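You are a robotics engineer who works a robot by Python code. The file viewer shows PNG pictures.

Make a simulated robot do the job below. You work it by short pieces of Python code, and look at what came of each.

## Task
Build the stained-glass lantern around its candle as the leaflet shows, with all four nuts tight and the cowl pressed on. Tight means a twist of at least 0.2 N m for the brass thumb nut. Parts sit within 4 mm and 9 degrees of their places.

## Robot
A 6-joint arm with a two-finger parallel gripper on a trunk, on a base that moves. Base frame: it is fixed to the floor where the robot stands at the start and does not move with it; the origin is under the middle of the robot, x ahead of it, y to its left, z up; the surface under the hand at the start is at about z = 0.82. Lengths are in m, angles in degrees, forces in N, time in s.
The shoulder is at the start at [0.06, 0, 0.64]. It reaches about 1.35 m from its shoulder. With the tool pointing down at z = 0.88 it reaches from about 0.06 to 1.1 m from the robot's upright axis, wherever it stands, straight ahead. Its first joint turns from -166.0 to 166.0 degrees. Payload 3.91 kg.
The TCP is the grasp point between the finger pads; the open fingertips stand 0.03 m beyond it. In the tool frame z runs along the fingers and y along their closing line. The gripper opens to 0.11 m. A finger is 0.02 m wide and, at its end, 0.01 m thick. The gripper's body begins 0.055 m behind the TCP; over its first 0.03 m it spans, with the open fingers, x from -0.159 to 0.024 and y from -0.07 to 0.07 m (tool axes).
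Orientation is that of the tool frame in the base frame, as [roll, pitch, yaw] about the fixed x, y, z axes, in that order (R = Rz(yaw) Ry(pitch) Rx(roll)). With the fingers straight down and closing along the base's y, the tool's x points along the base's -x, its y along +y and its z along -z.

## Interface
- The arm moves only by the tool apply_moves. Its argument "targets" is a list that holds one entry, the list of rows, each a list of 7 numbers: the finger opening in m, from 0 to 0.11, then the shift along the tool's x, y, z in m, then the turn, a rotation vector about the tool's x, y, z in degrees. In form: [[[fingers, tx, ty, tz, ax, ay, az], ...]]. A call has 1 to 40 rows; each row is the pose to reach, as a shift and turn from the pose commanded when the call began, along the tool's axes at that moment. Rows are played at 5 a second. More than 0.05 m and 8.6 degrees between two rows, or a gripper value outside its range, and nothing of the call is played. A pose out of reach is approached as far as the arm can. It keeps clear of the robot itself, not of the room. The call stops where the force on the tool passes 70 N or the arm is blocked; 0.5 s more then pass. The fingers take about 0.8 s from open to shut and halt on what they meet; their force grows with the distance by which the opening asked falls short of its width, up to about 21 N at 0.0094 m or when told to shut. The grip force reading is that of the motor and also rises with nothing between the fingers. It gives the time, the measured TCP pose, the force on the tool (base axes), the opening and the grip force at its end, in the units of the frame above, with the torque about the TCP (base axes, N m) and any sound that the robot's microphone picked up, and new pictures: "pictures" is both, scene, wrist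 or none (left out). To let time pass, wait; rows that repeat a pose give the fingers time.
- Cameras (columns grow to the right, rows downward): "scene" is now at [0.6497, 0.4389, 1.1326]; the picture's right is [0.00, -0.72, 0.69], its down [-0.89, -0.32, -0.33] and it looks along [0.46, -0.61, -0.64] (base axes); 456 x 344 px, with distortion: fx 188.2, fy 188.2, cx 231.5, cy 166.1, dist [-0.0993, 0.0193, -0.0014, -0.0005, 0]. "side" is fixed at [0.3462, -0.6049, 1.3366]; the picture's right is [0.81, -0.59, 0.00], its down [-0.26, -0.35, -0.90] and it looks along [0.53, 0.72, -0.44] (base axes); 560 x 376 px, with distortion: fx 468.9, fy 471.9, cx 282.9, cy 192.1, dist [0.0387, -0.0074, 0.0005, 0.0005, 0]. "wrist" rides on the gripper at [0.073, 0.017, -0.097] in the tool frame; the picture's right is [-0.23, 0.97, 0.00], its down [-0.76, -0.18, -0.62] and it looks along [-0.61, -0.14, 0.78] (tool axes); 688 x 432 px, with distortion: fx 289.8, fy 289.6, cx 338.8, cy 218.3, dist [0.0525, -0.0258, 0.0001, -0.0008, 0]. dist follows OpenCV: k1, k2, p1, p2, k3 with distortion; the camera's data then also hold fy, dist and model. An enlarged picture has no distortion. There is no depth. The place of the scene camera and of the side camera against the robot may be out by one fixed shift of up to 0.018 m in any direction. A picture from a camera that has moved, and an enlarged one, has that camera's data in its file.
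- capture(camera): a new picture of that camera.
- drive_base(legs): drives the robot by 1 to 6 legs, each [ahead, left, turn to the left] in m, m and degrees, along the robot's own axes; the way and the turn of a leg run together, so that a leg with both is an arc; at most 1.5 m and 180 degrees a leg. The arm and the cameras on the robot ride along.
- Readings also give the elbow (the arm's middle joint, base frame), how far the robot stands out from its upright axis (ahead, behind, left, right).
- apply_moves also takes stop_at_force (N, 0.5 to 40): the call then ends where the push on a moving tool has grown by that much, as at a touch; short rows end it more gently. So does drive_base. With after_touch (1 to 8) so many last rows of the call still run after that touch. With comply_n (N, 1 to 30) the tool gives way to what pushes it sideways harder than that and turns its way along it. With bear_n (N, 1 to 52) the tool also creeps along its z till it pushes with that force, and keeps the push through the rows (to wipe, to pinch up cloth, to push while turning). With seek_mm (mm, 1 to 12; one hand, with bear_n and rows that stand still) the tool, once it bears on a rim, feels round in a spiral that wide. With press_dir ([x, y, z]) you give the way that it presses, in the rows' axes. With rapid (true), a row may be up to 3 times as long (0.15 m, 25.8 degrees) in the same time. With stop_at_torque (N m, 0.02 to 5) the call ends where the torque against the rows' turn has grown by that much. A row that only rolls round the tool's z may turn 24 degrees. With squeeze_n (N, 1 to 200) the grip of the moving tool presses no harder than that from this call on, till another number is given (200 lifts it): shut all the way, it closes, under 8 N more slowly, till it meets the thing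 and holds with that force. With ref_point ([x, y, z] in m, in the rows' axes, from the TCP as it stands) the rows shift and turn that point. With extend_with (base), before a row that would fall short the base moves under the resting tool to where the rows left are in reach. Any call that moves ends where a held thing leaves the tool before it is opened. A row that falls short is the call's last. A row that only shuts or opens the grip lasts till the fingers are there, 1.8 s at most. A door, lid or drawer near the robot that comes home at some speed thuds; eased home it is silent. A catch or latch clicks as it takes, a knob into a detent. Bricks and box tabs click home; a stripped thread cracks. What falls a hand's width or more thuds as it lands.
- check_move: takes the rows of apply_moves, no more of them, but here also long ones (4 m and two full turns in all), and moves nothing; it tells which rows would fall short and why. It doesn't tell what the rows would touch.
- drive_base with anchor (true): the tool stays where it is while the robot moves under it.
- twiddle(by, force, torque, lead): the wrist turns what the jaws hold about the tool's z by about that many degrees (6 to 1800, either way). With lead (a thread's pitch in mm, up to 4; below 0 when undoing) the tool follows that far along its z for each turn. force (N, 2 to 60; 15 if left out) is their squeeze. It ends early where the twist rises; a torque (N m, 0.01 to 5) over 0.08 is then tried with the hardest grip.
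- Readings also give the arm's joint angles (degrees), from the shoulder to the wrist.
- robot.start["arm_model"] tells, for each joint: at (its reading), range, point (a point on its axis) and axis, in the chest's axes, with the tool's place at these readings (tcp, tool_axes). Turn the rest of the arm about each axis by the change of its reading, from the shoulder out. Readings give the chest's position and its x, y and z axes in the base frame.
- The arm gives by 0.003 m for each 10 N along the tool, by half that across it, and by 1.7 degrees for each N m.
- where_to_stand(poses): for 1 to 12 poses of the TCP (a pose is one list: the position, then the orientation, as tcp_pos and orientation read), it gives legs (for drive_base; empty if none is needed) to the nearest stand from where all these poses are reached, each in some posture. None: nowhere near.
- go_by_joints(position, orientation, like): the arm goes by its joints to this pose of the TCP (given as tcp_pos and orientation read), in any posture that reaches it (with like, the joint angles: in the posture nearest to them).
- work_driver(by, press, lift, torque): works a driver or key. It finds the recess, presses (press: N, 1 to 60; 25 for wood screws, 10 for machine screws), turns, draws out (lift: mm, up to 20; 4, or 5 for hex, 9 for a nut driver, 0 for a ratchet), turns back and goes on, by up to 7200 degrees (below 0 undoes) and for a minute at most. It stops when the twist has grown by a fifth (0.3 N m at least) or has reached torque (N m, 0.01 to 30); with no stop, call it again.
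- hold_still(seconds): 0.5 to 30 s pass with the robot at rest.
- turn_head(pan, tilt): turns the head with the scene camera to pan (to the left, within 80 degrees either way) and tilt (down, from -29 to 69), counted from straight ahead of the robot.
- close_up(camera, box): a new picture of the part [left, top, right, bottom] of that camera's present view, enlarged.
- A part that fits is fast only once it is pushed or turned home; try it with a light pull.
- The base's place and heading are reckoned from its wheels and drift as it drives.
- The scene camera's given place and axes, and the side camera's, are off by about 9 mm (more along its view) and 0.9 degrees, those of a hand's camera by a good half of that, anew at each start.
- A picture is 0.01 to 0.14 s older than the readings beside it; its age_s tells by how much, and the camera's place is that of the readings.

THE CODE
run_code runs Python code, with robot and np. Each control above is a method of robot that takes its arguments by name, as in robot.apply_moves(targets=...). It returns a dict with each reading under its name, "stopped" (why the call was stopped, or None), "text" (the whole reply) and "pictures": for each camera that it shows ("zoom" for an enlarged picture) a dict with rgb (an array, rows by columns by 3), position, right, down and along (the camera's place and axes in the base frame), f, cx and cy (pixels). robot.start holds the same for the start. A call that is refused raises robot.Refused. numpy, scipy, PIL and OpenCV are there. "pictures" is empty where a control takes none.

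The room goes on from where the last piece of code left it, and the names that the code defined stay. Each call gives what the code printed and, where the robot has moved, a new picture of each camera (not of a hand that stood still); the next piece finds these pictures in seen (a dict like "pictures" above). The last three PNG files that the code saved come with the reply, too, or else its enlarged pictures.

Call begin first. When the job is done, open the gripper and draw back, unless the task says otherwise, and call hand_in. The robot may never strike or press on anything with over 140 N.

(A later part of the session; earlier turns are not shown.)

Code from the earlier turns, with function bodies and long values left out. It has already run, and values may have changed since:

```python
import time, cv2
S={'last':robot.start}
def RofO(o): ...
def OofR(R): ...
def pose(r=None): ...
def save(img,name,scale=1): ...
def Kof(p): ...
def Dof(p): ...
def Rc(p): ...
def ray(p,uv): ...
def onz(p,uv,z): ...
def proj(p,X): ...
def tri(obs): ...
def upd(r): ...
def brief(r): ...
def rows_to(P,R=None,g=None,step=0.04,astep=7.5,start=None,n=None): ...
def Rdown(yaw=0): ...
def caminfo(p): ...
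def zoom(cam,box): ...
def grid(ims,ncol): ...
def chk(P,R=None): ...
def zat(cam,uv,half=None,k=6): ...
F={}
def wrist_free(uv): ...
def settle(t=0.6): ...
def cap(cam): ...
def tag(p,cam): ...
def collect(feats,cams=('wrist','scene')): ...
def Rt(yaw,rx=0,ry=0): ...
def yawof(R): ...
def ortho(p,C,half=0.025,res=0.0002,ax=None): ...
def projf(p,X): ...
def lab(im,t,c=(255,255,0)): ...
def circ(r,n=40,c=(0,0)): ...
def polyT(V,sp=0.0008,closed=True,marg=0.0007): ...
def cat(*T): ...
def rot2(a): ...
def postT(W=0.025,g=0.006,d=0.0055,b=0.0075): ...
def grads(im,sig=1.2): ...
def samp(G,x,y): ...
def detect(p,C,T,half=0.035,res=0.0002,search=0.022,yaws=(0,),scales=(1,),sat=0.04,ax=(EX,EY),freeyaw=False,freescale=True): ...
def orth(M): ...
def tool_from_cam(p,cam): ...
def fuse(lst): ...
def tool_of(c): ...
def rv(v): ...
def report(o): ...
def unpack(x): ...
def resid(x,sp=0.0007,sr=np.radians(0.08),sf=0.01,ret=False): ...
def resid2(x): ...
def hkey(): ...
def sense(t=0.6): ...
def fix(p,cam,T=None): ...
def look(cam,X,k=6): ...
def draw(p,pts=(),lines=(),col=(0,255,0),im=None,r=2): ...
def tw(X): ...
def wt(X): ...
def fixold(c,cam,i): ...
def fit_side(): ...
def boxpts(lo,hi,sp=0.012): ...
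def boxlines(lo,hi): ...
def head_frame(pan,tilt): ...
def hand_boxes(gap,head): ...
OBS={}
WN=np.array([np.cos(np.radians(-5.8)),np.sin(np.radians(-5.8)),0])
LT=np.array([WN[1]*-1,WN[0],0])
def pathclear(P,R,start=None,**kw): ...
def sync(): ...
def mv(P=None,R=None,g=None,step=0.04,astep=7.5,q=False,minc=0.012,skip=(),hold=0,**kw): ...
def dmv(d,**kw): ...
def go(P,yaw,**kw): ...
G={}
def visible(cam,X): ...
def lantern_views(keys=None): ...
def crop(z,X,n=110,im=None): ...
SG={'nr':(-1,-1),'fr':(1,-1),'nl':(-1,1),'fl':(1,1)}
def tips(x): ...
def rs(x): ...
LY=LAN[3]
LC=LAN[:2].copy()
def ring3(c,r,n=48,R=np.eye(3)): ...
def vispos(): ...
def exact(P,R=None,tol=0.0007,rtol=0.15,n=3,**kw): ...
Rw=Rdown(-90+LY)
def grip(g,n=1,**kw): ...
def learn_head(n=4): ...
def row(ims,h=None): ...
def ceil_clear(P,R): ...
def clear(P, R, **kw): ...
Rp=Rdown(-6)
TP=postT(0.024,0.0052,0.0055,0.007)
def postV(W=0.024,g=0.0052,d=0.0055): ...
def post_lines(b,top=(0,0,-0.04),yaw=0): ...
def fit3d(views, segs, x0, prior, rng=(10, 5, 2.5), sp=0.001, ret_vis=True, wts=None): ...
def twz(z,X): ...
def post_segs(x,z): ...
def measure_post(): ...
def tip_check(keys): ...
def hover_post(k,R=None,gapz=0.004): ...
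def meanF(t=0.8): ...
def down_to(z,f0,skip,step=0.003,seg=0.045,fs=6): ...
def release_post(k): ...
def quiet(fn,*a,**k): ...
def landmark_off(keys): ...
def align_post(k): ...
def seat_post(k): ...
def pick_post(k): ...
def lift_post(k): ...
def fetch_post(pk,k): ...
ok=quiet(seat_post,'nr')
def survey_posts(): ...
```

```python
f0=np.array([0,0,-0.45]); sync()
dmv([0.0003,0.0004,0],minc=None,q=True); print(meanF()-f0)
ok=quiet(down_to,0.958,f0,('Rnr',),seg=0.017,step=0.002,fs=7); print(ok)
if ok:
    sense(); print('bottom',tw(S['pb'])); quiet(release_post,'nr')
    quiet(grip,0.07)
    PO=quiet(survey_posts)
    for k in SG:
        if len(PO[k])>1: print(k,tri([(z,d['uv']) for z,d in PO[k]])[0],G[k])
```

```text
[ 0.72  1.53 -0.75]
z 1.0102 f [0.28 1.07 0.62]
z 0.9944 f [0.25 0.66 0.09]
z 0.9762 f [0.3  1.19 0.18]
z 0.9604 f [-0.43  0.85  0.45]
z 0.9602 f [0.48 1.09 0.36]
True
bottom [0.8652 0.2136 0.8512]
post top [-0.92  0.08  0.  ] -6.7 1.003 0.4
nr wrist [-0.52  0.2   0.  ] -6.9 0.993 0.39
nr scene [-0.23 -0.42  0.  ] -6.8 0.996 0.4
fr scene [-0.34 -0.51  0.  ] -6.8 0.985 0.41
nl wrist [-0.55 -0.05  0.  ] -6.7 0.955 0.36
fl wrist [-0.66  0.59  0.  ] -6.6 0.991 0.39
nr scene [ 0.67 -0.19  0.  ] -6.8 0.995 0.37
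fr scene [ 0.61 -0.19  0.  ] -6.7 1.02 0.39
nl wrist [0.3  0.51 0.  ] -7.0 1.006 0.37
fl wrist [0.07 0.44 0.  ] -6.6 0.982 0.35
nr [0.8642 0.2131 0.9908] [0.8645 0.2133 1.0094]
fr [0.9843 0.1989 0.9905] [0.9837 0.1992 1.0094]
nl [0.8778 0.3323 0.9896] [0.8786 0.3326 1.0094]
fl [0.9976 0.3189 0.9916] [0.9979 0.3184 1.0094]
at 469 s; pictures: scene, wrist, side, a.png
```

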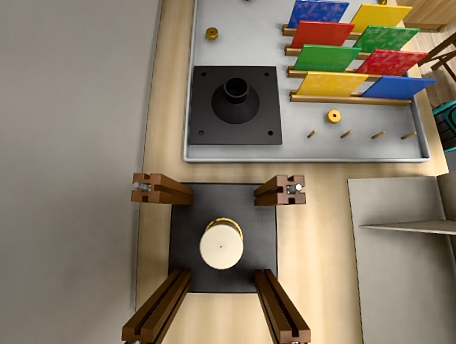

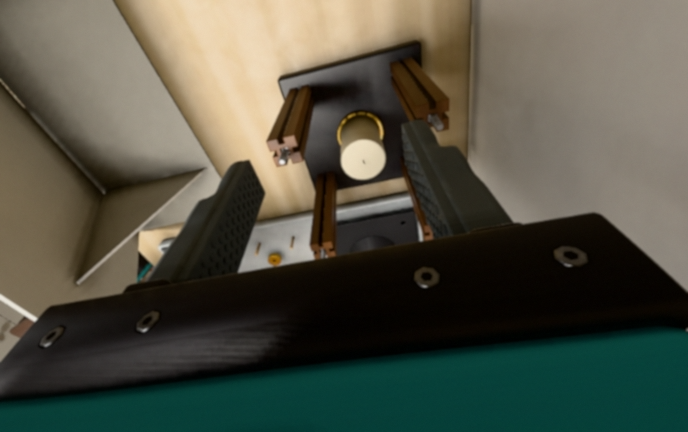

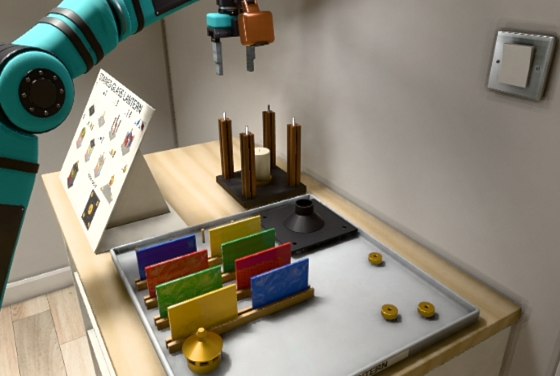

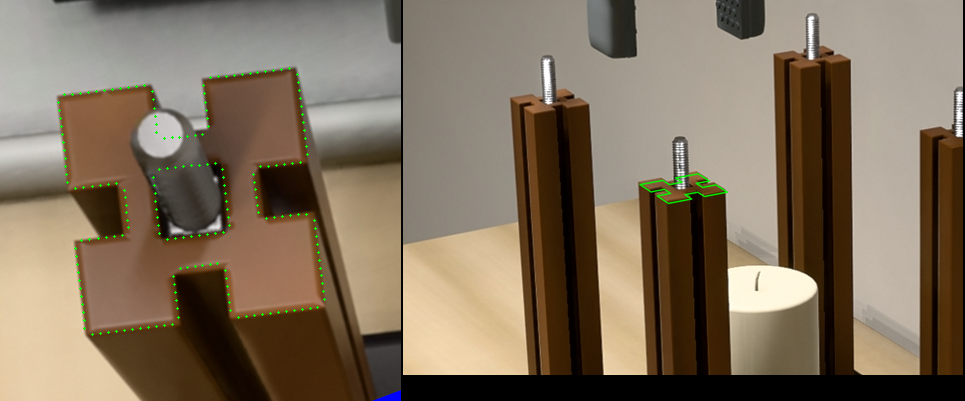

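```python
mv([0.80,0.10,1.10],Rw,q=True); go([0.70,0.0,1.08],-6,q=True,g=0.03); mv([0.60,-0.04,1.04],Rp,q=True)
upd(robot.turn_head(pan=0,tilt=10)); sense()
KA=look('scene',[0.65,-0.04,0.89],1.35); KS=look('side',[0.66,-0.04,0.87],2.6); KW=look('wrist',[0.62,-0.04,0.89],1.4)
def gridlines(im,C,half,res,step=0.02):
    im=im.copy()
    for x in np.arange(np.ceil((C[0]-half[1])/step)*step,C[0]+half[1],step):
        v=int(round((half[1]-(x-C[0]))/res)); cv2.line(im,(0,v),(12,v),(255,0,0)); cv2.putText(im,f'{x:.2f}',(13,v+4),0,0.35,(255,0,0))
    for y in np.arange(np.ceil((C[1]-half[0])/step)*step,C[1]+half[0],step):
        u=int(round((half[0]-(y-C[1]))/res)); cv2.line(im,(u,0),(u,12),(255,0,0)); cv2.putText(im,f'{y:.2f}',(u-14,22),0,0.35,(255,0,0))
    return im
save(KA['rgb'],'a.png',2); save(KS['rgb'],'b.png',2)
```

```text
at 478 s; pictures: scene, wrist, side, a.png, b.png
```

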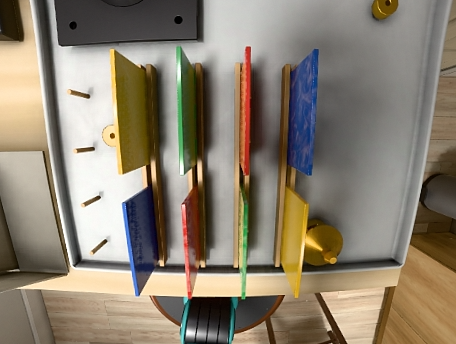

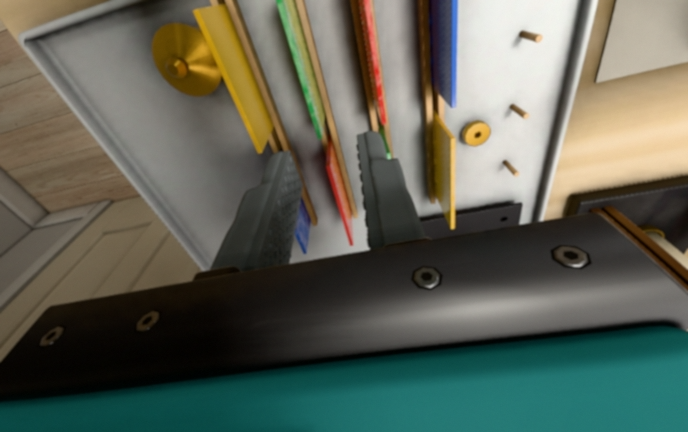

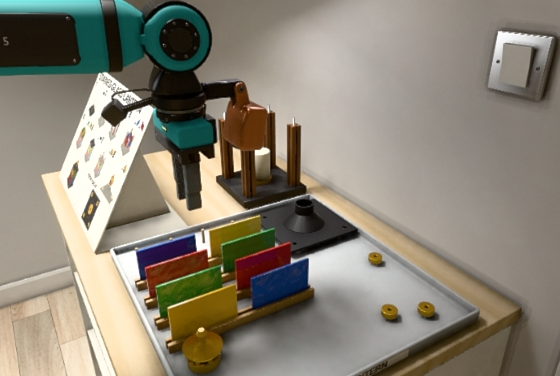

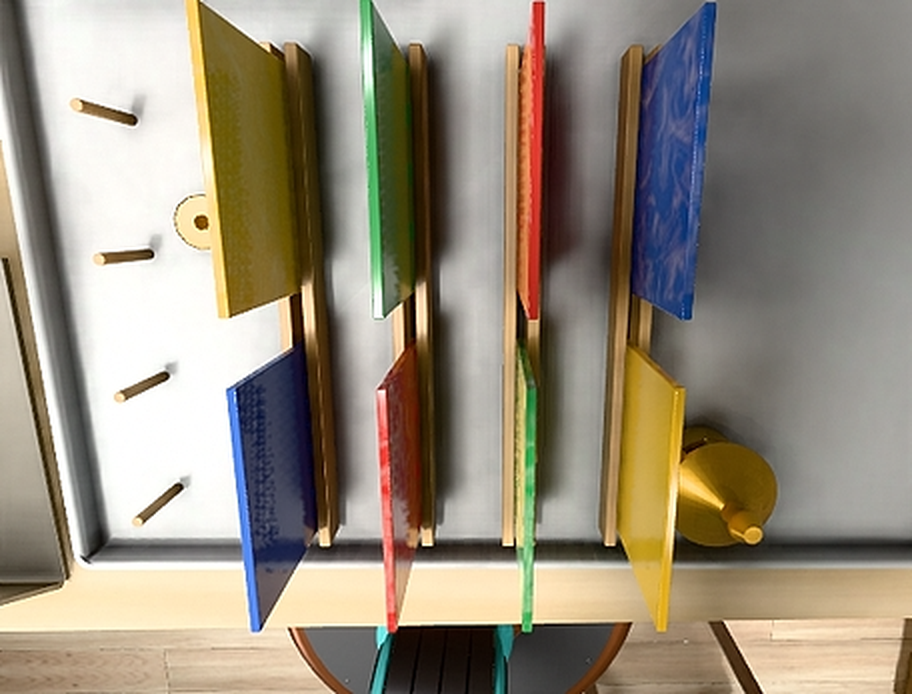

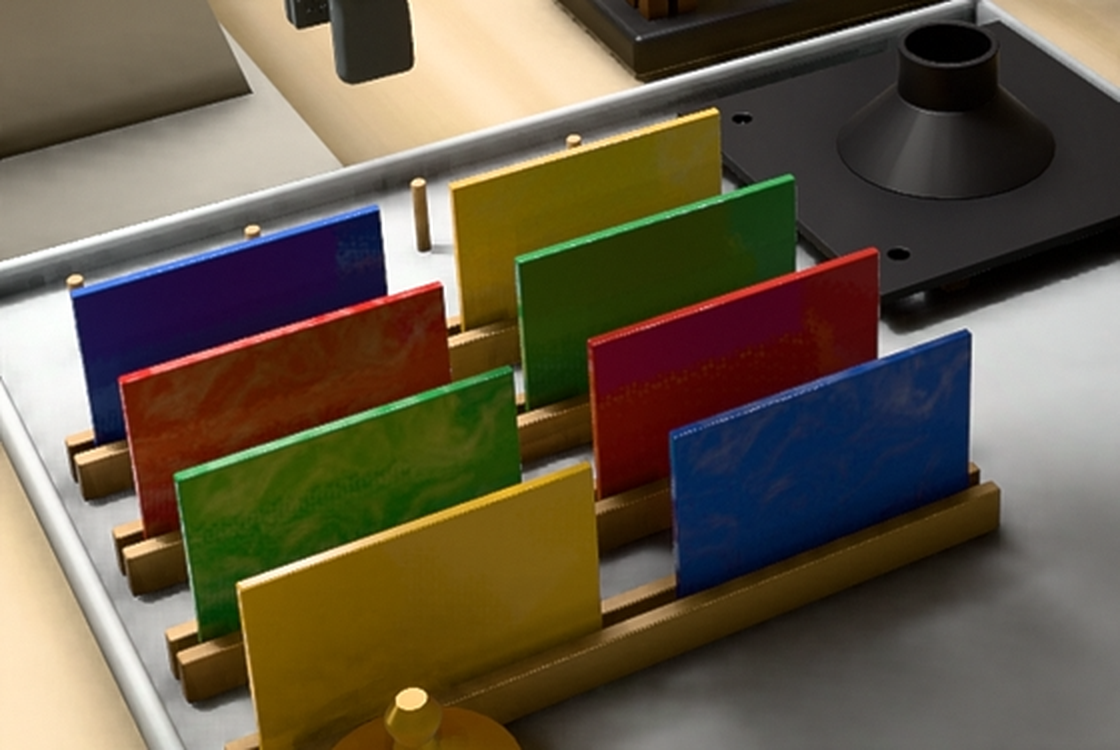

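```python
PD={'blueN':[(256,630),(232,388),(73,293),(378,207)],'yellowF':[(224,318),(191,-3),(451,184),(716,109)],
'redN':[(392,631),(382,389),(121,378),(440,284)],'greenF':[(378,319),(365,0),(517,258),(792,176)],
'greenN':[(528,631),(530,389),(177,476),(510,368)],'redF':[(535,319),(539,2),(590,341),(875,249)],
'yellowN':[(662,630),(679,387),(239,585),(588,464)],'blueF':[(687,320),(711,2),(671,432),(969,332)]}
PANE={}
for k,v in PD.items():
    v=(np.array(v)+0.5)/2-0.5
    A,e1=tri([(KA,v[0]),(KS,v[2])]);B,e2=tri([(KA,v[1]),(KS,v[3])])
    PANE[k]=(A+B)/2; d=B-A; print(k,PANE[k],'len',round(np.linalg.norm(d),4),'yaw',round(np.degrees(np.arctan2(d[1],d[0])),1),'dz',round(d[2],4),np.abs(e1+e2).max())
z=look('scene',PANE['redF'],5); 
save(row([ortho(z,PANE['redF'],(0.06,0.012),0.0001,ax=(WN,LT))]),'a.png')
```

```text
blueN [0.591  0.0507 0.8992] len 0.1029 yaw -6.2 dz -0.0001 0.3
yellowF [0.7195 0.0364 0.9003] len 0.1029 yaw -6.1 dz 0.0 0.2
redN [ 0.5849 -0.0038  0.8993] len 0.1028 yaw -6.1 dz -0.0007 0.4
greenF [ 0.7139 -0.0176  0.8997] len 0.1032 yaw -6.0 dz -0.0007 0.5
greenN [ 0.5792 -0.0583  0.8992] len 0.103 yaw -5.6 dz -0.0005 0.1
redF [ 0.7079 -0.0725  0.8998] len 0.103 yaw -5.8 dz -0.0006 0.6
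yellowN [ 0.5736 -0.1127  0.8987] len 0.1033 yaw -5.8 dz -0.0008 0.5
blueF [ 0.7024 -0.1268  0.8993] len 0.1037 yaw -6.3 dz -0.0013 0.4
at 478 s; pictures: a.png
```

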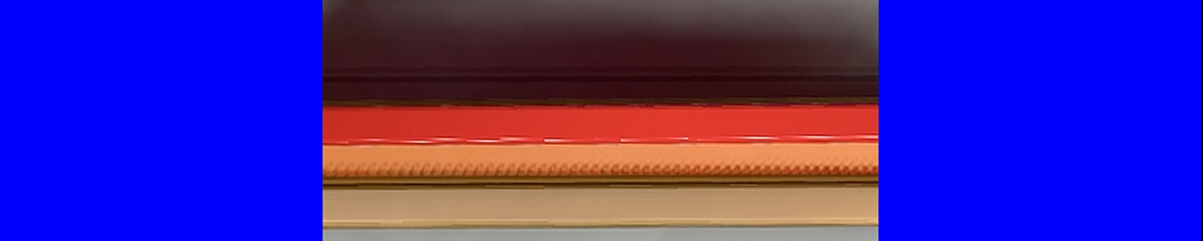

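```python
for k in list(OBS):
    if k.startswith('rack'): del OBS[k]
for k,X in PANE.items():
    for i,s_ in enumerate(np.linspace(-0.05,0.05,11)): OBS[f'{k}_{i}']=(X[0]+s_*WN[0],X[1]+s_*WN[1],0.003,0.90)
for i,k in enumerate(['P1','P2','P3','P4']): OBS[f'peg{i}']=(F[k][0],F[k][1],0.003,0.86)
OBS['cowl']=(0.545,-0.155,0.03,0.895)
PL,PH,PT=0.1035,0.074,0.0038
def pane_frame(x,z=None):
    Rl=rv(np.array(x[3:6])); c=np.array(x[:3])
    return lambda a,b,d:(twz(z,c+Rl@np.array([a,b,d])) if z is not None else tw(c+Rl@np.array([a,b,d])))
def pane_segs(x,z):
    f=pane_frame(x,z); L,H,t=x[6]/2,x[7],x[8]/2; e=0.0007
    if z['cam']=='scene':
        return [(f(-L,s*t,0.003),f(-L,s*t,H-0.002)) for s in(-1,1)]+[(f(-L,-t+e,H),f(-L,t-e,H))]*3+[(f(-L,-t+e,0),f(-L,t-e,0))]*2
    if z['cam']=='wrist':
        return [(f(L,-t,0.003),f(L,-t,H-0.002)),(f(L-0.002,-t,0),f(0.018,-t,0)),(f(L-0.002,t,H),f(0.015,t,H))]+[(f(L,-t+e,H),f(L,t-e,H))]*3+[(f(L,-t+e,0),f(L,t-e,0))]*2
def pane_lines(x):
    f=pane_frame(x); L,H,t=x[6]/2,x[7],x[8]/2
    return [np.array([f(*p) for p in l]) for l in boxlines((-L,-t,0),(L,t,H))]
def pick_pane(k):
    X=PANE[k]; zt=0.8995+0.016
    mv([X[0],X[1],0.955],Rp,g=0.022,q=True,minc=0.01)
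    exact([X[0],X[1],0.945],Rp,tol=0.0008,n=2,minc=0.006)
    r=mv([X[0],X[1],zt],Rp,skip=(k,),minc=0.006,stop_at_force=4,q=True)
    if r['stopped']: return r
    exact([X[0],X[1],zt],Rp,tol=0.0007,n=1,skip=(k,),minc=0.006)
    S['pane0']=wt(np.r_[X[:2],0.8995]); print('pane top in tool',S['pane0'])
    grip(0.009); r=grip(0.0,2); print('gap',r['finger_gap'],r.get('mean force'))
    for kk in list(OBS):
        if kk.startswith(k): del OBS[kk]
    r=dmv([0,0,0.025],minc=None,step=0.004,stop_at_force=6,q=True)
    if r['stopped']: return r
    mv(np.r_[S['C'][0][:2],1.03],minc=0.006,q=True)
    S['held']=((-0.052,-0.002,0.016),(0.052,0.002,0.091))
def measure_pane(x0=None):
    sense(); x0=x0 if x0 is not None else [S['pane0'][0],0,S['pane0'][2],0,0,0,PL,PH,PT]
    zw=look('wrist',tw([0.035,0,0.04]),3.5); zs=look('scene',tw([-0.052,0,0.04]),2.6)
    x,e,vis=fit3d([zw,zs],pane_segs,x0,[0.002,0.001,0.002,0.01,0.02,0.005,0.0004,0.0004,0.0004],rng=(6,4,2.5))
    print('pane in tool mm',(x[:3]*1000).round(2),'deg',np.degrees(x[3:6]).round(2),'size',(x[6:]*1000).round(2),'rms',round(e,2)); S['px']=x
    return vis,zw,zs
print(quiet(pick_pane,'redF'))
vis,zw,zs=measure_pane()
zd=look('side',tw([0,0,0.05]),4)
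save(row(vis+[draw(zd,lines=pane_lines(S['px']))]),'a.png'); save(row([zw['rgb'],zs['rgb']]),'b.png')
```

```text
at [ 0.708  -0.0725  0.9449] err mm [ 0.1  0.  -0.1] deg [ 0.04  0.09 -0.08]
at [ 0.708  -0.0726  0.9161] err mm [ 0.1 -0.1  0.6] deg [ 0.    0.1  -0.11]
pane top in tool [0.     0.0001 0.0166]
gap 0.0029 [0.2, -0.25, 0.21]
None
pane in tool mm [-0.08  0.08 16.28] deg [ 0.13  0.36 -0.22] size [104.07  73.9    3.8 ] rms 0.1
at 491 s; pictures: scene, wrist, side, a.png, b.png
```

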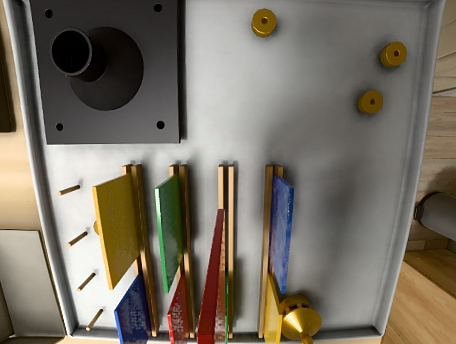

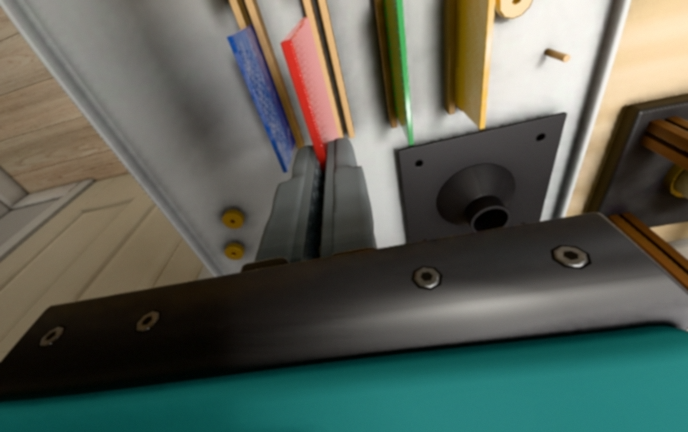

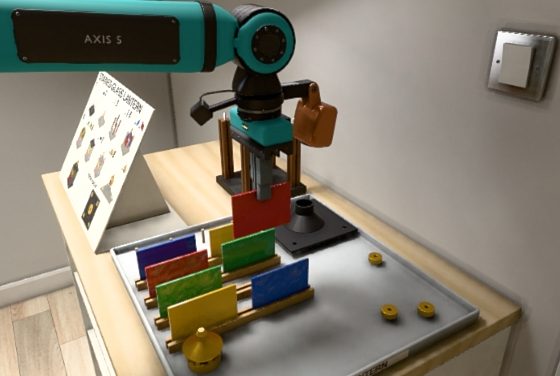

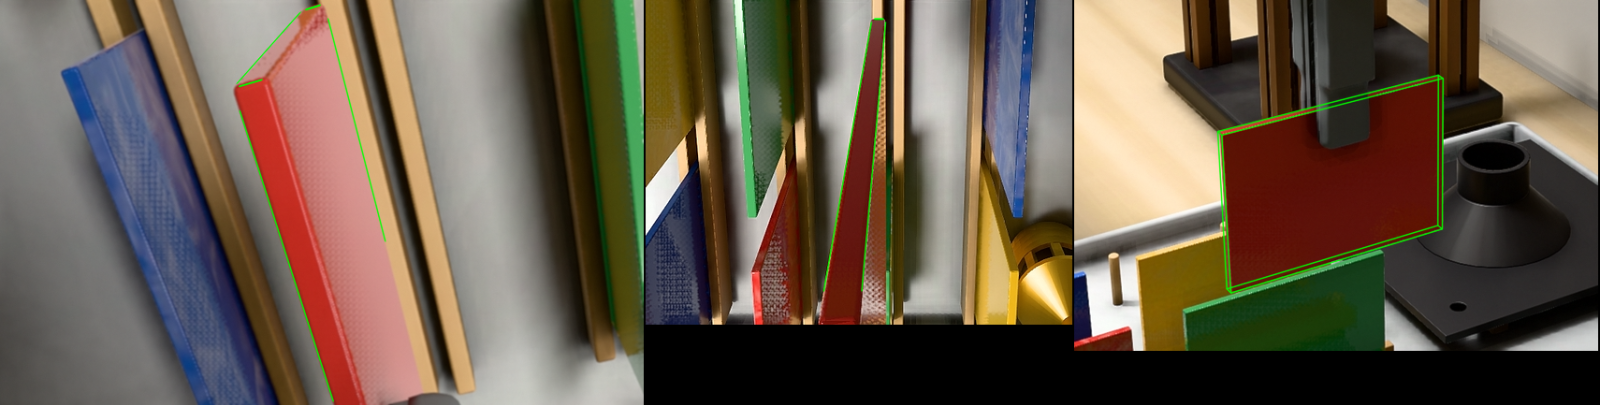

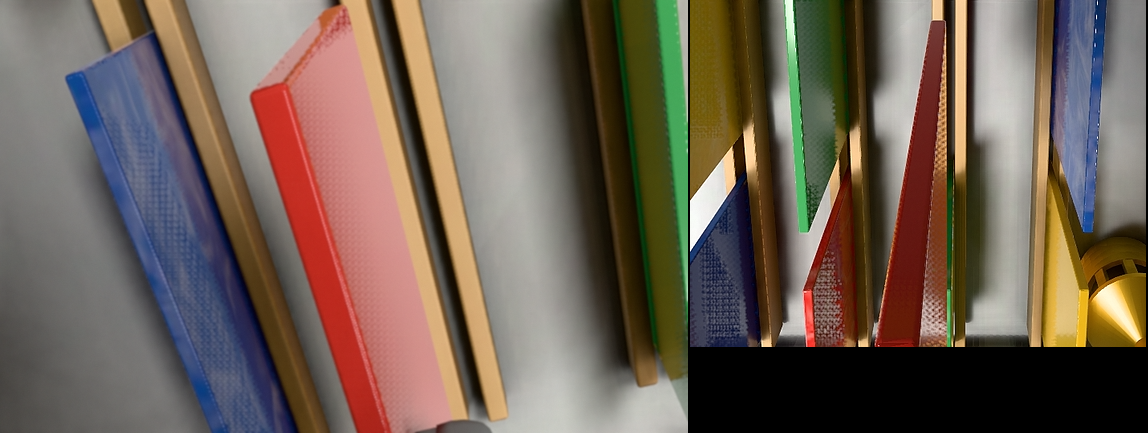

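```python
PL,PH,PT=0.104,0.074,0.0039
PZ=0.991
QP={'nr':np.array([0.8644,0.2131,PZ]),'fr':np.array([0.9838,0.1990,PZ]),'nl':np.array([0.8785,0.3326,PZ]),'fl':np.array([0.9978,0.3186,PZ])}
SLOT={'far':('fl','fr',-90+LY),'near':('nl','nr',-90+LY),'left':('nl','fl',LY),'right':('nr','fr',LY)}  # post at tool +x, post at tool -x, yaw
def pane_bottom(sx=0):
    x=S['px']; return np.array(x[:3])+rv(np.array(x[3:6]))@np.array([sx*x[6]/2,0,x[7]])
def hover_pane(slot):
    a,b,yaw=SLOT[slot]; R=Rdown(yaw); M=(QP[a]+QP[b])/2
    P=M+[0,0,0.004]-R@pane_bottom()
    mv(np.r_[S['C'][0][:2],1.115],q=True,minc=0.008)
    go([0.78,0.05,1.116],yaw,q=True,minc=0.008)
    mv(np.r_[P[:2],1.116],R,q=True,minc=0.008)
    exact(np.r_[P[:2],1.112],R,n=1,minc=0.006)
    r=mv(P,R,q=True,minc=0.002,skip=('Q',),stop_at_force=4)
    return r['stopped']
def pane_err(slot):
    a,b,yaw=SLOT[slot]; sense(); E=[];vis=[]
    for cam,k,sx in(('wrist',a,1),('scene',b,-1)):
        z=look(cam,QP[k]+(QP[a]+QP[b]-2*QP[k])*0.04,5 if cam=='wrist' else 4)
        d=detect(z,QP[k],TP,half=0.02,res=0.0001,search=0.0025,yaws=(LY,),sat=0.02,freescale=False)
        u=(QP[a]+QP[b]-2*QP[k]);u/=np.linalg.norm(u)
        tgt=d['X']+u*0.008; c=tw(pane_bottom(sx))
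        e=(tgt-c)@S['T'][1]; E.append(e); print(' ',k,cam,'seen-known',((d['X']-QP[k])*1000).round(2)[:2],'score',round(d['score'],2),'corner needs (tool mm)',(e*1000).round(2))
        V=postV()@rot2(LY).T
        vis.append(draw(z,lines=pane_lines(S['px']),col=(255,255,0),im=draw(z,lines=[np.c_[np.vstack([V,V[:1]]),np.zeros(21)]+d['X']])))
    return np.array(E),vis
def align_pane(slot,n=4):
    for i in range(n):
        E,vis=pane_err(slot); dx=E[:,0].mean(); dy=E[:,1].mean(); dr=(E[0,1]-E[1,1])/0.104
        if abs(dx)<0.0007 and np.abs(E[:,1]).max()<0.0004: break
        if i==n-1: break
        P,R=S['C']; mv(P+R@np.array([dx,dy,0]),R@rv([0,0,dr if abs(dr)>0.003 else 0]),minc=None,q=True)
    save(row(vis+[look('side',tw(pane_bottom()),5)['rgb']]),'a.png')
print(quiet(hover_pane,'far'))
quiet(align_pane,'far')
```

```text
at [0.9905 0.2575 1.1123] err mm [-0.4 -0.9  0.3] deg [-0.09 -0.11 -0.22]
None
  fl wrist seen-known [-0.21 -0.02] score 0.17 corner needs (tool mm) [ 0.44 -1.49  4.3 ]
  fr scene seen-known [ 0.58 -0.45] score 0.41 corner needs (tool mm) [-0.23 -0.42  3.75]
  fl wrist seen-known [-0.44 -0.06] score 0.17 corner needs (tool mm) [ 0.31 -0.03  4.6 ]
  fr scene seen-known [ 0.44 -0.17] score 0.44 corner needs (tool mm) [-0.05  0.14  4.19]
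at 504 s; pictures: scene, wrist, side, a.png
```

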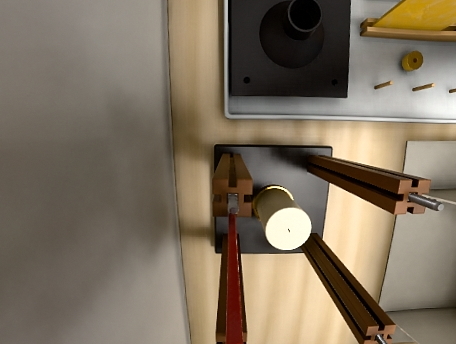

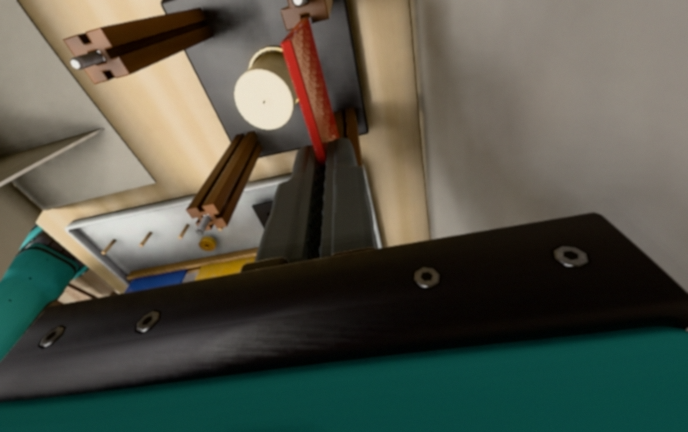

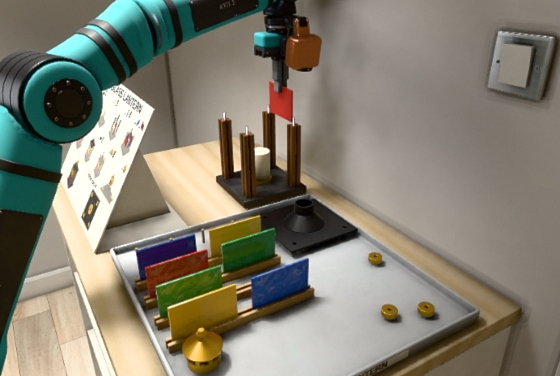

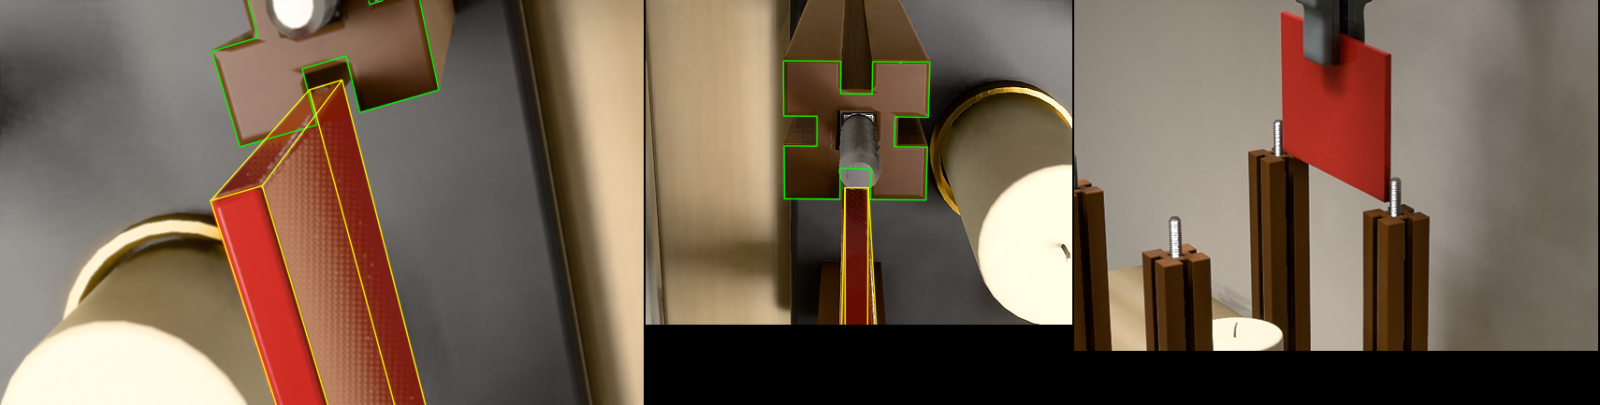

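```python
def slide_pane(zseat,enter=True,f0=None):
    # zseat: height of the pane's lower edge when home
    f0=meanF(1.0) if f0 is None else f0; S['f0']=f0; hb=pane_bottom()[2]; S['held']=None
    if enter:
        r=dmv([0,0,-0.011],step=0.001,minc=None,stop_at_force=3,q=True); f=meanF()-f0; print('entered to',round(S['last']['tcp_pos'][2]-hb,4),'f',f.round(2))
        if r['stopped']: return False
        if np.hypot(*f[:2])>0.6: dmv(np.r_[np.clip(f[:2]*0.0003,-0.0006,0.0006),0],minc=None,q=True)
    if zseat<0.9 and hkey()[0]==0: upd(robot.turn_head(pan=S['pan'],tilt=S['tilt']))
    for i in range(14):
        rem=S['C'][0][2]-hb-zseat
        last=rem<0.0065
        dz=rem+0.003 if last else min(0.024,rem-0.004)
        r=dmv([0,0,-dz],step=0.0007 if last else 0.003,minc=0.004,skip=('candle',) if zseat>0.9 else (),stop_at_force=3.5 if last else 4.5,q=True)
        f=meanF()-f0; zb=S['last']['tcp_pos'][2]-hb; print('edge z',round(zb,4),'f',f.round(2),'stop' if r['stopped'] else '')
        if r['stopped'] and zb<zseat+0.0025: return True
        if r['stopped']:
            S['nst']=S.get('nst',0)+1; sync()
            if S['nst']>=3 or np.hypot(*f[:2])<0.4: S['nst']=0; return False
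        if np.hypot(*f[:2])>0.6: dmv(np.r_[np.clip(f[:2]*0.0003,-0.0007,0.0007),0],minc=None,q=True)
    return False
S['pan'],S['tilt']=-79,-28; S['nst']=0
print(clear(np.r_[S['C'][0][:2],0.931],Rw,head=(-79,-28))[:5])
ok=quiet(slide_pane,0.841); print(ok)
sense(); save(row([look('side',np.r_[LC,0.93],3.2)['rgb'],look('wrist',tw([0.02,0,0.04]),2)['rgb']]),'a.png')
```

```text
[(0.013, 'candle', 'f2b'), (0.019, 'Qfl', 'body'), (0.019, 'Qfr', 'body'), (0.02, 'Rfl', 'wcam'), (0.02, 'wall', 'body')]
entered to 0.9852 f [-0.2   0.12 -0.25]
edge z 0.9595 f [-1.25  0.42  0.58] 
edge z 0.9369 f [-0.19  0.11 -0.17] 
edge z 0.9125 f [-0.27  0.7   0.04] 
edge z 0.8874 f [ 0.26 -0.02  0.09] 
edge z 0.8633 f [0.04 0.15 0.05] 
edge z 0.8457 f [-0.14  0.3  -0.21] 
clock:531.6 | tcp_pos:[0.9903, 0.2581, 0.932] | orientation:[179.9, 0.2, 83.6] | wrist_force:[0.2, 0.2, -0.5] | moment:[-0.03, 0.03, -0.02] | finger_gap:0.0029 | grasp_force:21.0 | stopped: stopped in row 10: the force on the tool changed by as much as was asked; the commanded pose now lies on the row's line, as far along as the tool got
   > stopped in row 10: the force on the tool changed by as much as was asked; the commanded pose now lies on the row's line, as far along as the tool got
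edge z 0.8418 f [-0.06  0.33  0.32] stop
True
at 533 s; pictures: scene, wrist, side, a.png
```

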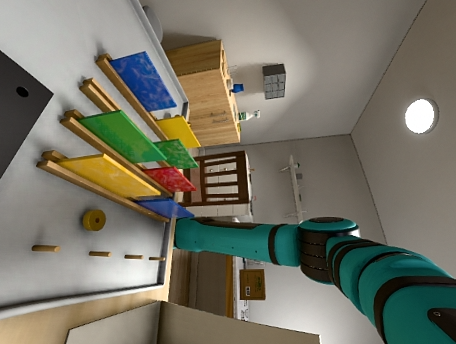

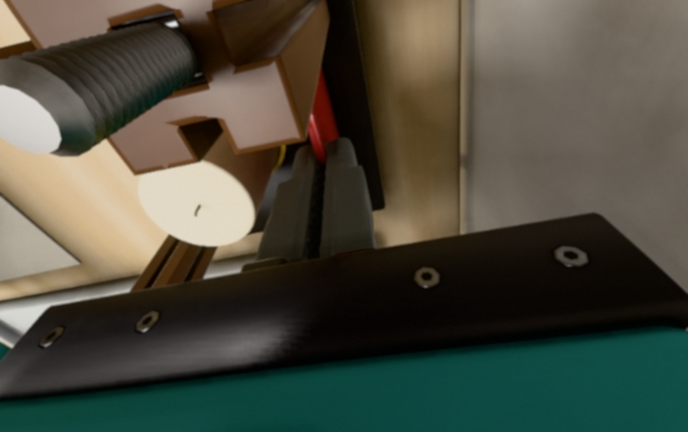

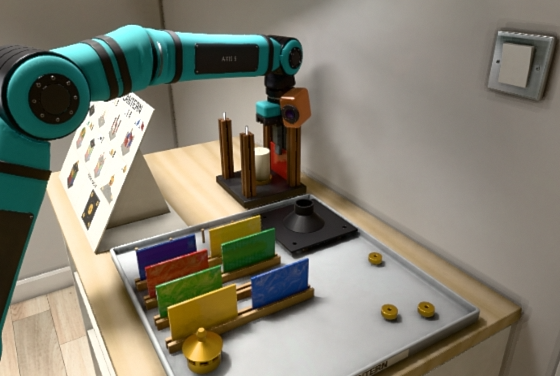

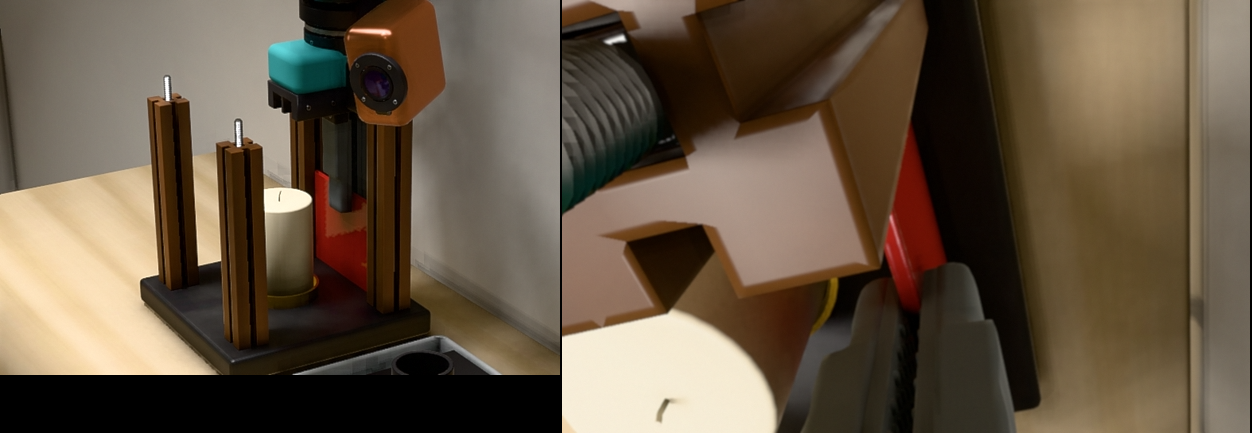

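```python
def release_pane():
    sync(); grip(0.012,2)
    r=dmv([0,0,0.025],step=0.006,minc=0.003,q=True,stop_at_force=4,skip=('candle',))
    if r['stopped']: return r['stopped']
    mv(np.r_[S['C'][0][:2],1.085],minc=0.003,q=True,step=0.02,skip=('candle',))
    upd(robot.turn_head(pan=0,tilt=10))
def to_rack(k):
    y=S.get('yaw')
    mv([0.78,0.05,1.085],q=True); go([0.72,0.0,1.05],-6,q=True)
def fetch_pane(k,slot):
    to_rack(k)
    r=pick_pane(k)
    if r: return r['stopped']
    vis,zw,zs=measure_pane(); save(row(vis),'b.png')
    st=hover_pane(slot)
    if st: return st
    align_pane(slot)
print(quiet(release_pane))
print(quiet(fetch_pane,'redN','near'))
```

```text
None
at [ 0.5854 -0.003   0.945 ] err mm [0.4 0.8 0. ] deg [-0.02 -0.15 -0.03]
at [ 0.5855 -0.0034  0.9163] err mm [0.6 0.5 0.8] deg [ 0.01 -0.16 -0.03]
pane top in tool [ 0.0006 -0.0005  0.0168]
gap 0.0033 [-0.35, -0.24, 0.2]
pane in tool mm [ 0.31  0.09 15.84] deg [ 0.06  0.06 -0.21] size [104.25  73.76   3.66] rms 0.09
at [0.8726 0.2726 1.1108] err mm [ 1.2  0.2 -1.2] deg [-0.05  0.19  0.09]
  nl wrist seen-known [-0.54 -0.51] score 0.18 corner needs (tool mm) [-1.01 -0.19  3.33]
  nr scene seen-known [0.07 0.22] score 0.43 corner needs (tool mm) [-0.3  -0.03  3.35]
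None
at 569 s; pictures: scene, wrist, side, b.png, a.png
```

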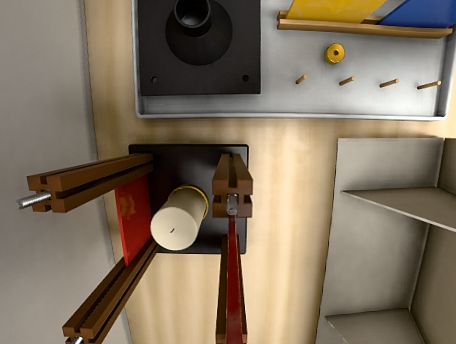

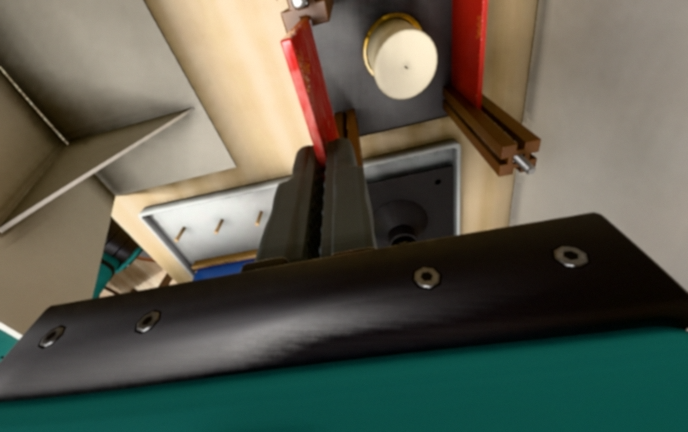

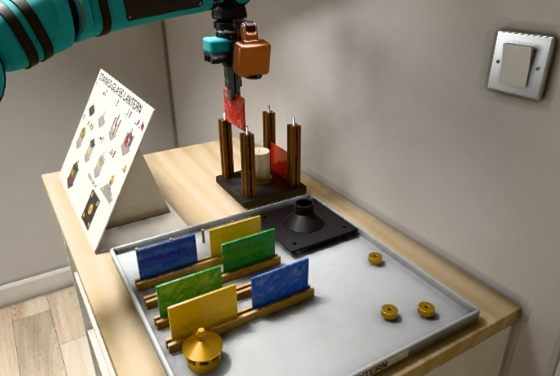

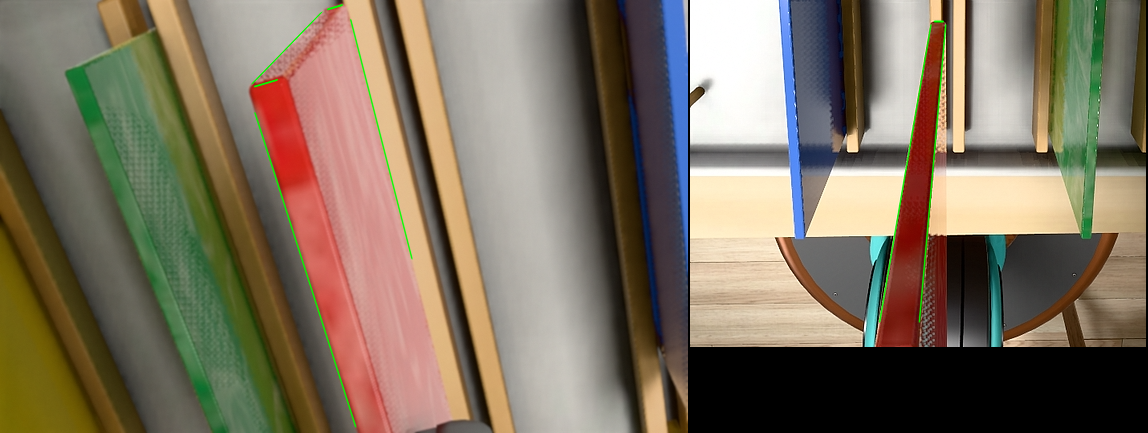

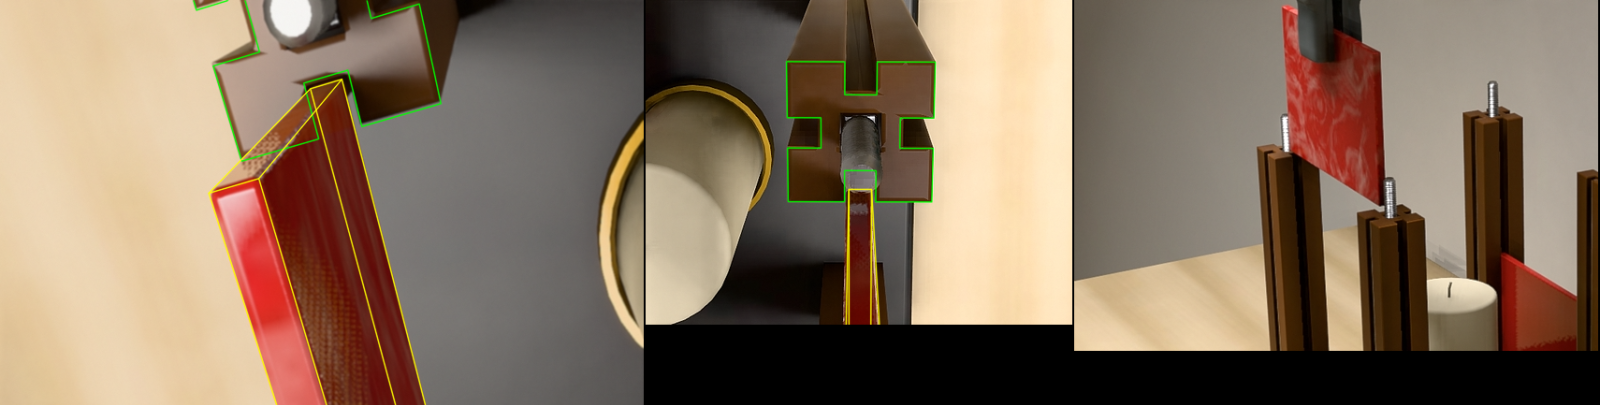

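```python
dmv(S['C'][1]@np.array([-0.0006,0,0]),minc=None,q=True)
ok=quiet(slide_pane,0.841); print(ok)
if ok: print(quiet(release_pane))
for slot in('left','right'):
    a,b,yaw=SLOT[slot]; M=(QP[a]+QP[b])/2
    print(slot,clear(np.r_[M[:2],1.085],Rdown(yaw),head=(0,10),gap=0.004)[:3])
    for h in [(79,10),(-79,10),(79,0),(-79,0),(79,20),(-79,20)]: print('  ',h,clear(np.r_[M[:2],0.931],Rdown(yaw),head=h,gap=0.012)[:4])
```

```text
entered to 0.9812 f [ 0.04  0.77 -0.59]
edge z 0.9592 f [-0.07  0.83  0.18] 
edge z 0.9346 f [-0.02  0.27 -0.54] 
edge z 0.911 f [ 0.39  0.46 -0.02] 
edge z 0.8882 f [ 0.17  0.22 -0.3 ] 
edge z 0.8619 f [-0.36  0.13 -0.24] 
edge z 0.8436 f [ 0.17  0.24 -0.2 ] 
clock:596.6 | tcp_pos:[0.8724, 0.2743, 0.9321] | orientation:[-179.9, 0.0, 83.3] | wrist_force:[0.6, -0.4, -0.4] | moment:[0.03, -0.02, 0.0] | finger_gap:0.0033 | grasp_force:21.2 | stopped: stopped in row 6: the force on the tool changed by as much as was asked; the commanded pose now lies on the row's line, as far along as the tool got
   > stopped in row 6: the force on the tool changed by as much as was asked; the commanded pose now lies on the row's line, as far along as the tool got
edge z 0.8428 f [ 0.4   0.44 -0.56] stop
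True
None
left [(0.012, 'wall', 'head'), (0.064, 'Rnl', 'f1'), (0.065, 'Rfl', 'f2')]
   (79, 10) [(0.008, 'candle', 'f2b'), (0.012, 'wall', 'head'), (0.017, 'Rfl', 'head'), (0.019, 'Qfl', 'body')]
   (-79, 10) [(0.008, 'candle', 'f2b'), (0.013, 'wall', 'head'), (0.017, 'Qfr', 'head'), (0.017, 'Rfl', 'head')]
   (79, 0) [(0.006, 'wall', 'head'), (0.008, 'candle', 'f2b'), (0.019, 'Qfl', 'body'), (0.019, 'Qnl', 'body')]
   (-79, 0) [(0.008, 'candle', 'f2b'), (0.008, 'wall', 'head'), (0.018, 'Qfr', 'head'), (0.019, 'Qfl', 'body')]
   (79, 20) [(0.008, 'candle', 'f2b'), (0.015, 'Rfl', 'head'), (0.018, 'wall', 'head'), (0.019, 'Qfl', 'body')]
   (-79, 20) [(0.008, 'candle', 'f2b'), (0.015, 'Qfr', 'head'), (0.015, 'Rfl', 'head'), (0.019, 'Qfl', 'body')]
right [(0.014, 'wall', 'head'), (0.064, 'Rfr', 'f1'), (0.064, 'Rnr', 'f1')]
   (79, 10) [(0.008, 'candle', 'f1b'), (0.014, 'wall', 'head'), (0.017, 'Qfl', 'head'), (0.017, 'Rfr', 'head')]
   (-79, 10) [(0.008, 'candle', 'f1b'), (0.015, 'wall', 'head'), (0.017, 'Rfr', 'head'), (0.019, 'Qfr', 'body')]
   (79, 0) [(0.008, 'candle', 'f1b'), (0.008, 'wall', 'head'), (0.019, 'Qfl', 'head'), (0.019, 'Qfr', 'body')]
   (-79, 0) [(0.008, 'candle', 'f1b'), (0.01, 'wall', 'head'), (0.019, 'Qfr', 'body'), (0.019, 'Qnr', 'body')]
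   (79, 20) [(0.008, 'candle', 'f1b'), (0.015, 'Qfl', 'head'), (0.015, 'Rfr', 'head'), (0.019, 'Qfr', 'body')]
   (-79, 20) [(0.008, 'candle', 'f1b'), (0.015, 'Rfr', 'head'), (0.019, 'Qfr', 'body'), (0.019, 'Qnr', 'body')]
at 604 s; pictures: scene, wrist, side
```

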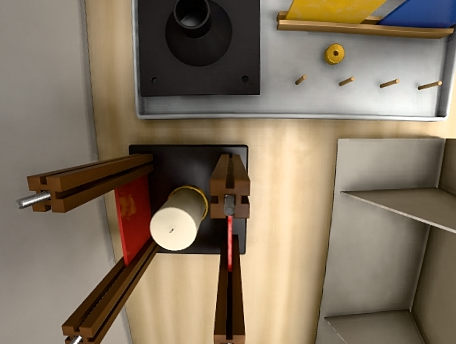

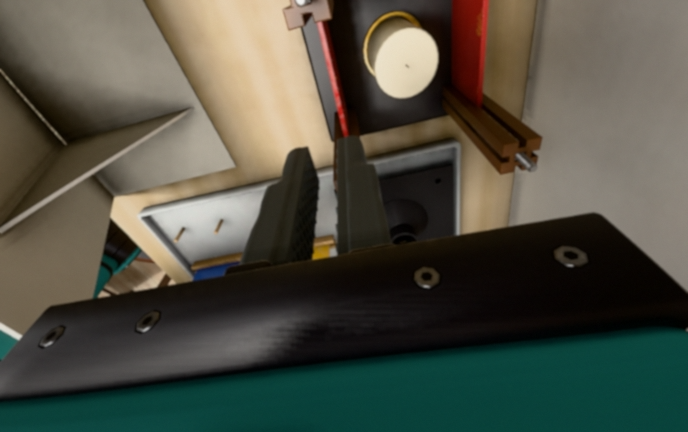

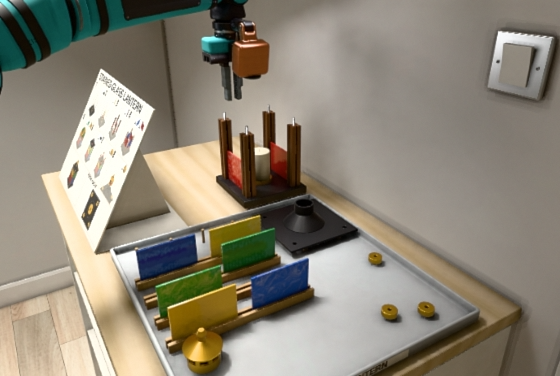

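```python
def f_():
    to_rack('blueF'); r=pick_pane('blueF')
    if r: return r['stopped']
    vis,zw,zs=measure_pane(); save(row(vis),'b.png')
print(quiet(f_))
z=look('side',tw([-0.07,0,-0.07]),3)
lo,hi,c,R=hand_boxes(0.004,(0,10))['head']
save(draw(z,lines=[tw(L@R.T+c) for L in boxlines(lo,hi)]),'a.png',1.5)
```

```text
at [ 0.7025 -0.1267  0.9444] err mm [ 0.1  0.1 -0.6] deg [ 0.17 -0.19 -0.08]
at [ 0.7027 -0.1268  0.916 ] err mm [ 0.2 -0.   0.5] deg [ 0.16 -0.2  -0.12]
pane top in tool [ 0.0003 -0.0001  0.0165]
gap 0.0033 [0.06, -0.16, 0.61]
pane in tool mm [ 0.56  0.25 14.52] deg [ 0.28  0.13 -0.16] size [104.21  74.01   3.82] rms 0.1
None
at 624 s; pictures: scene, wrist, side, b.png, a.png
```

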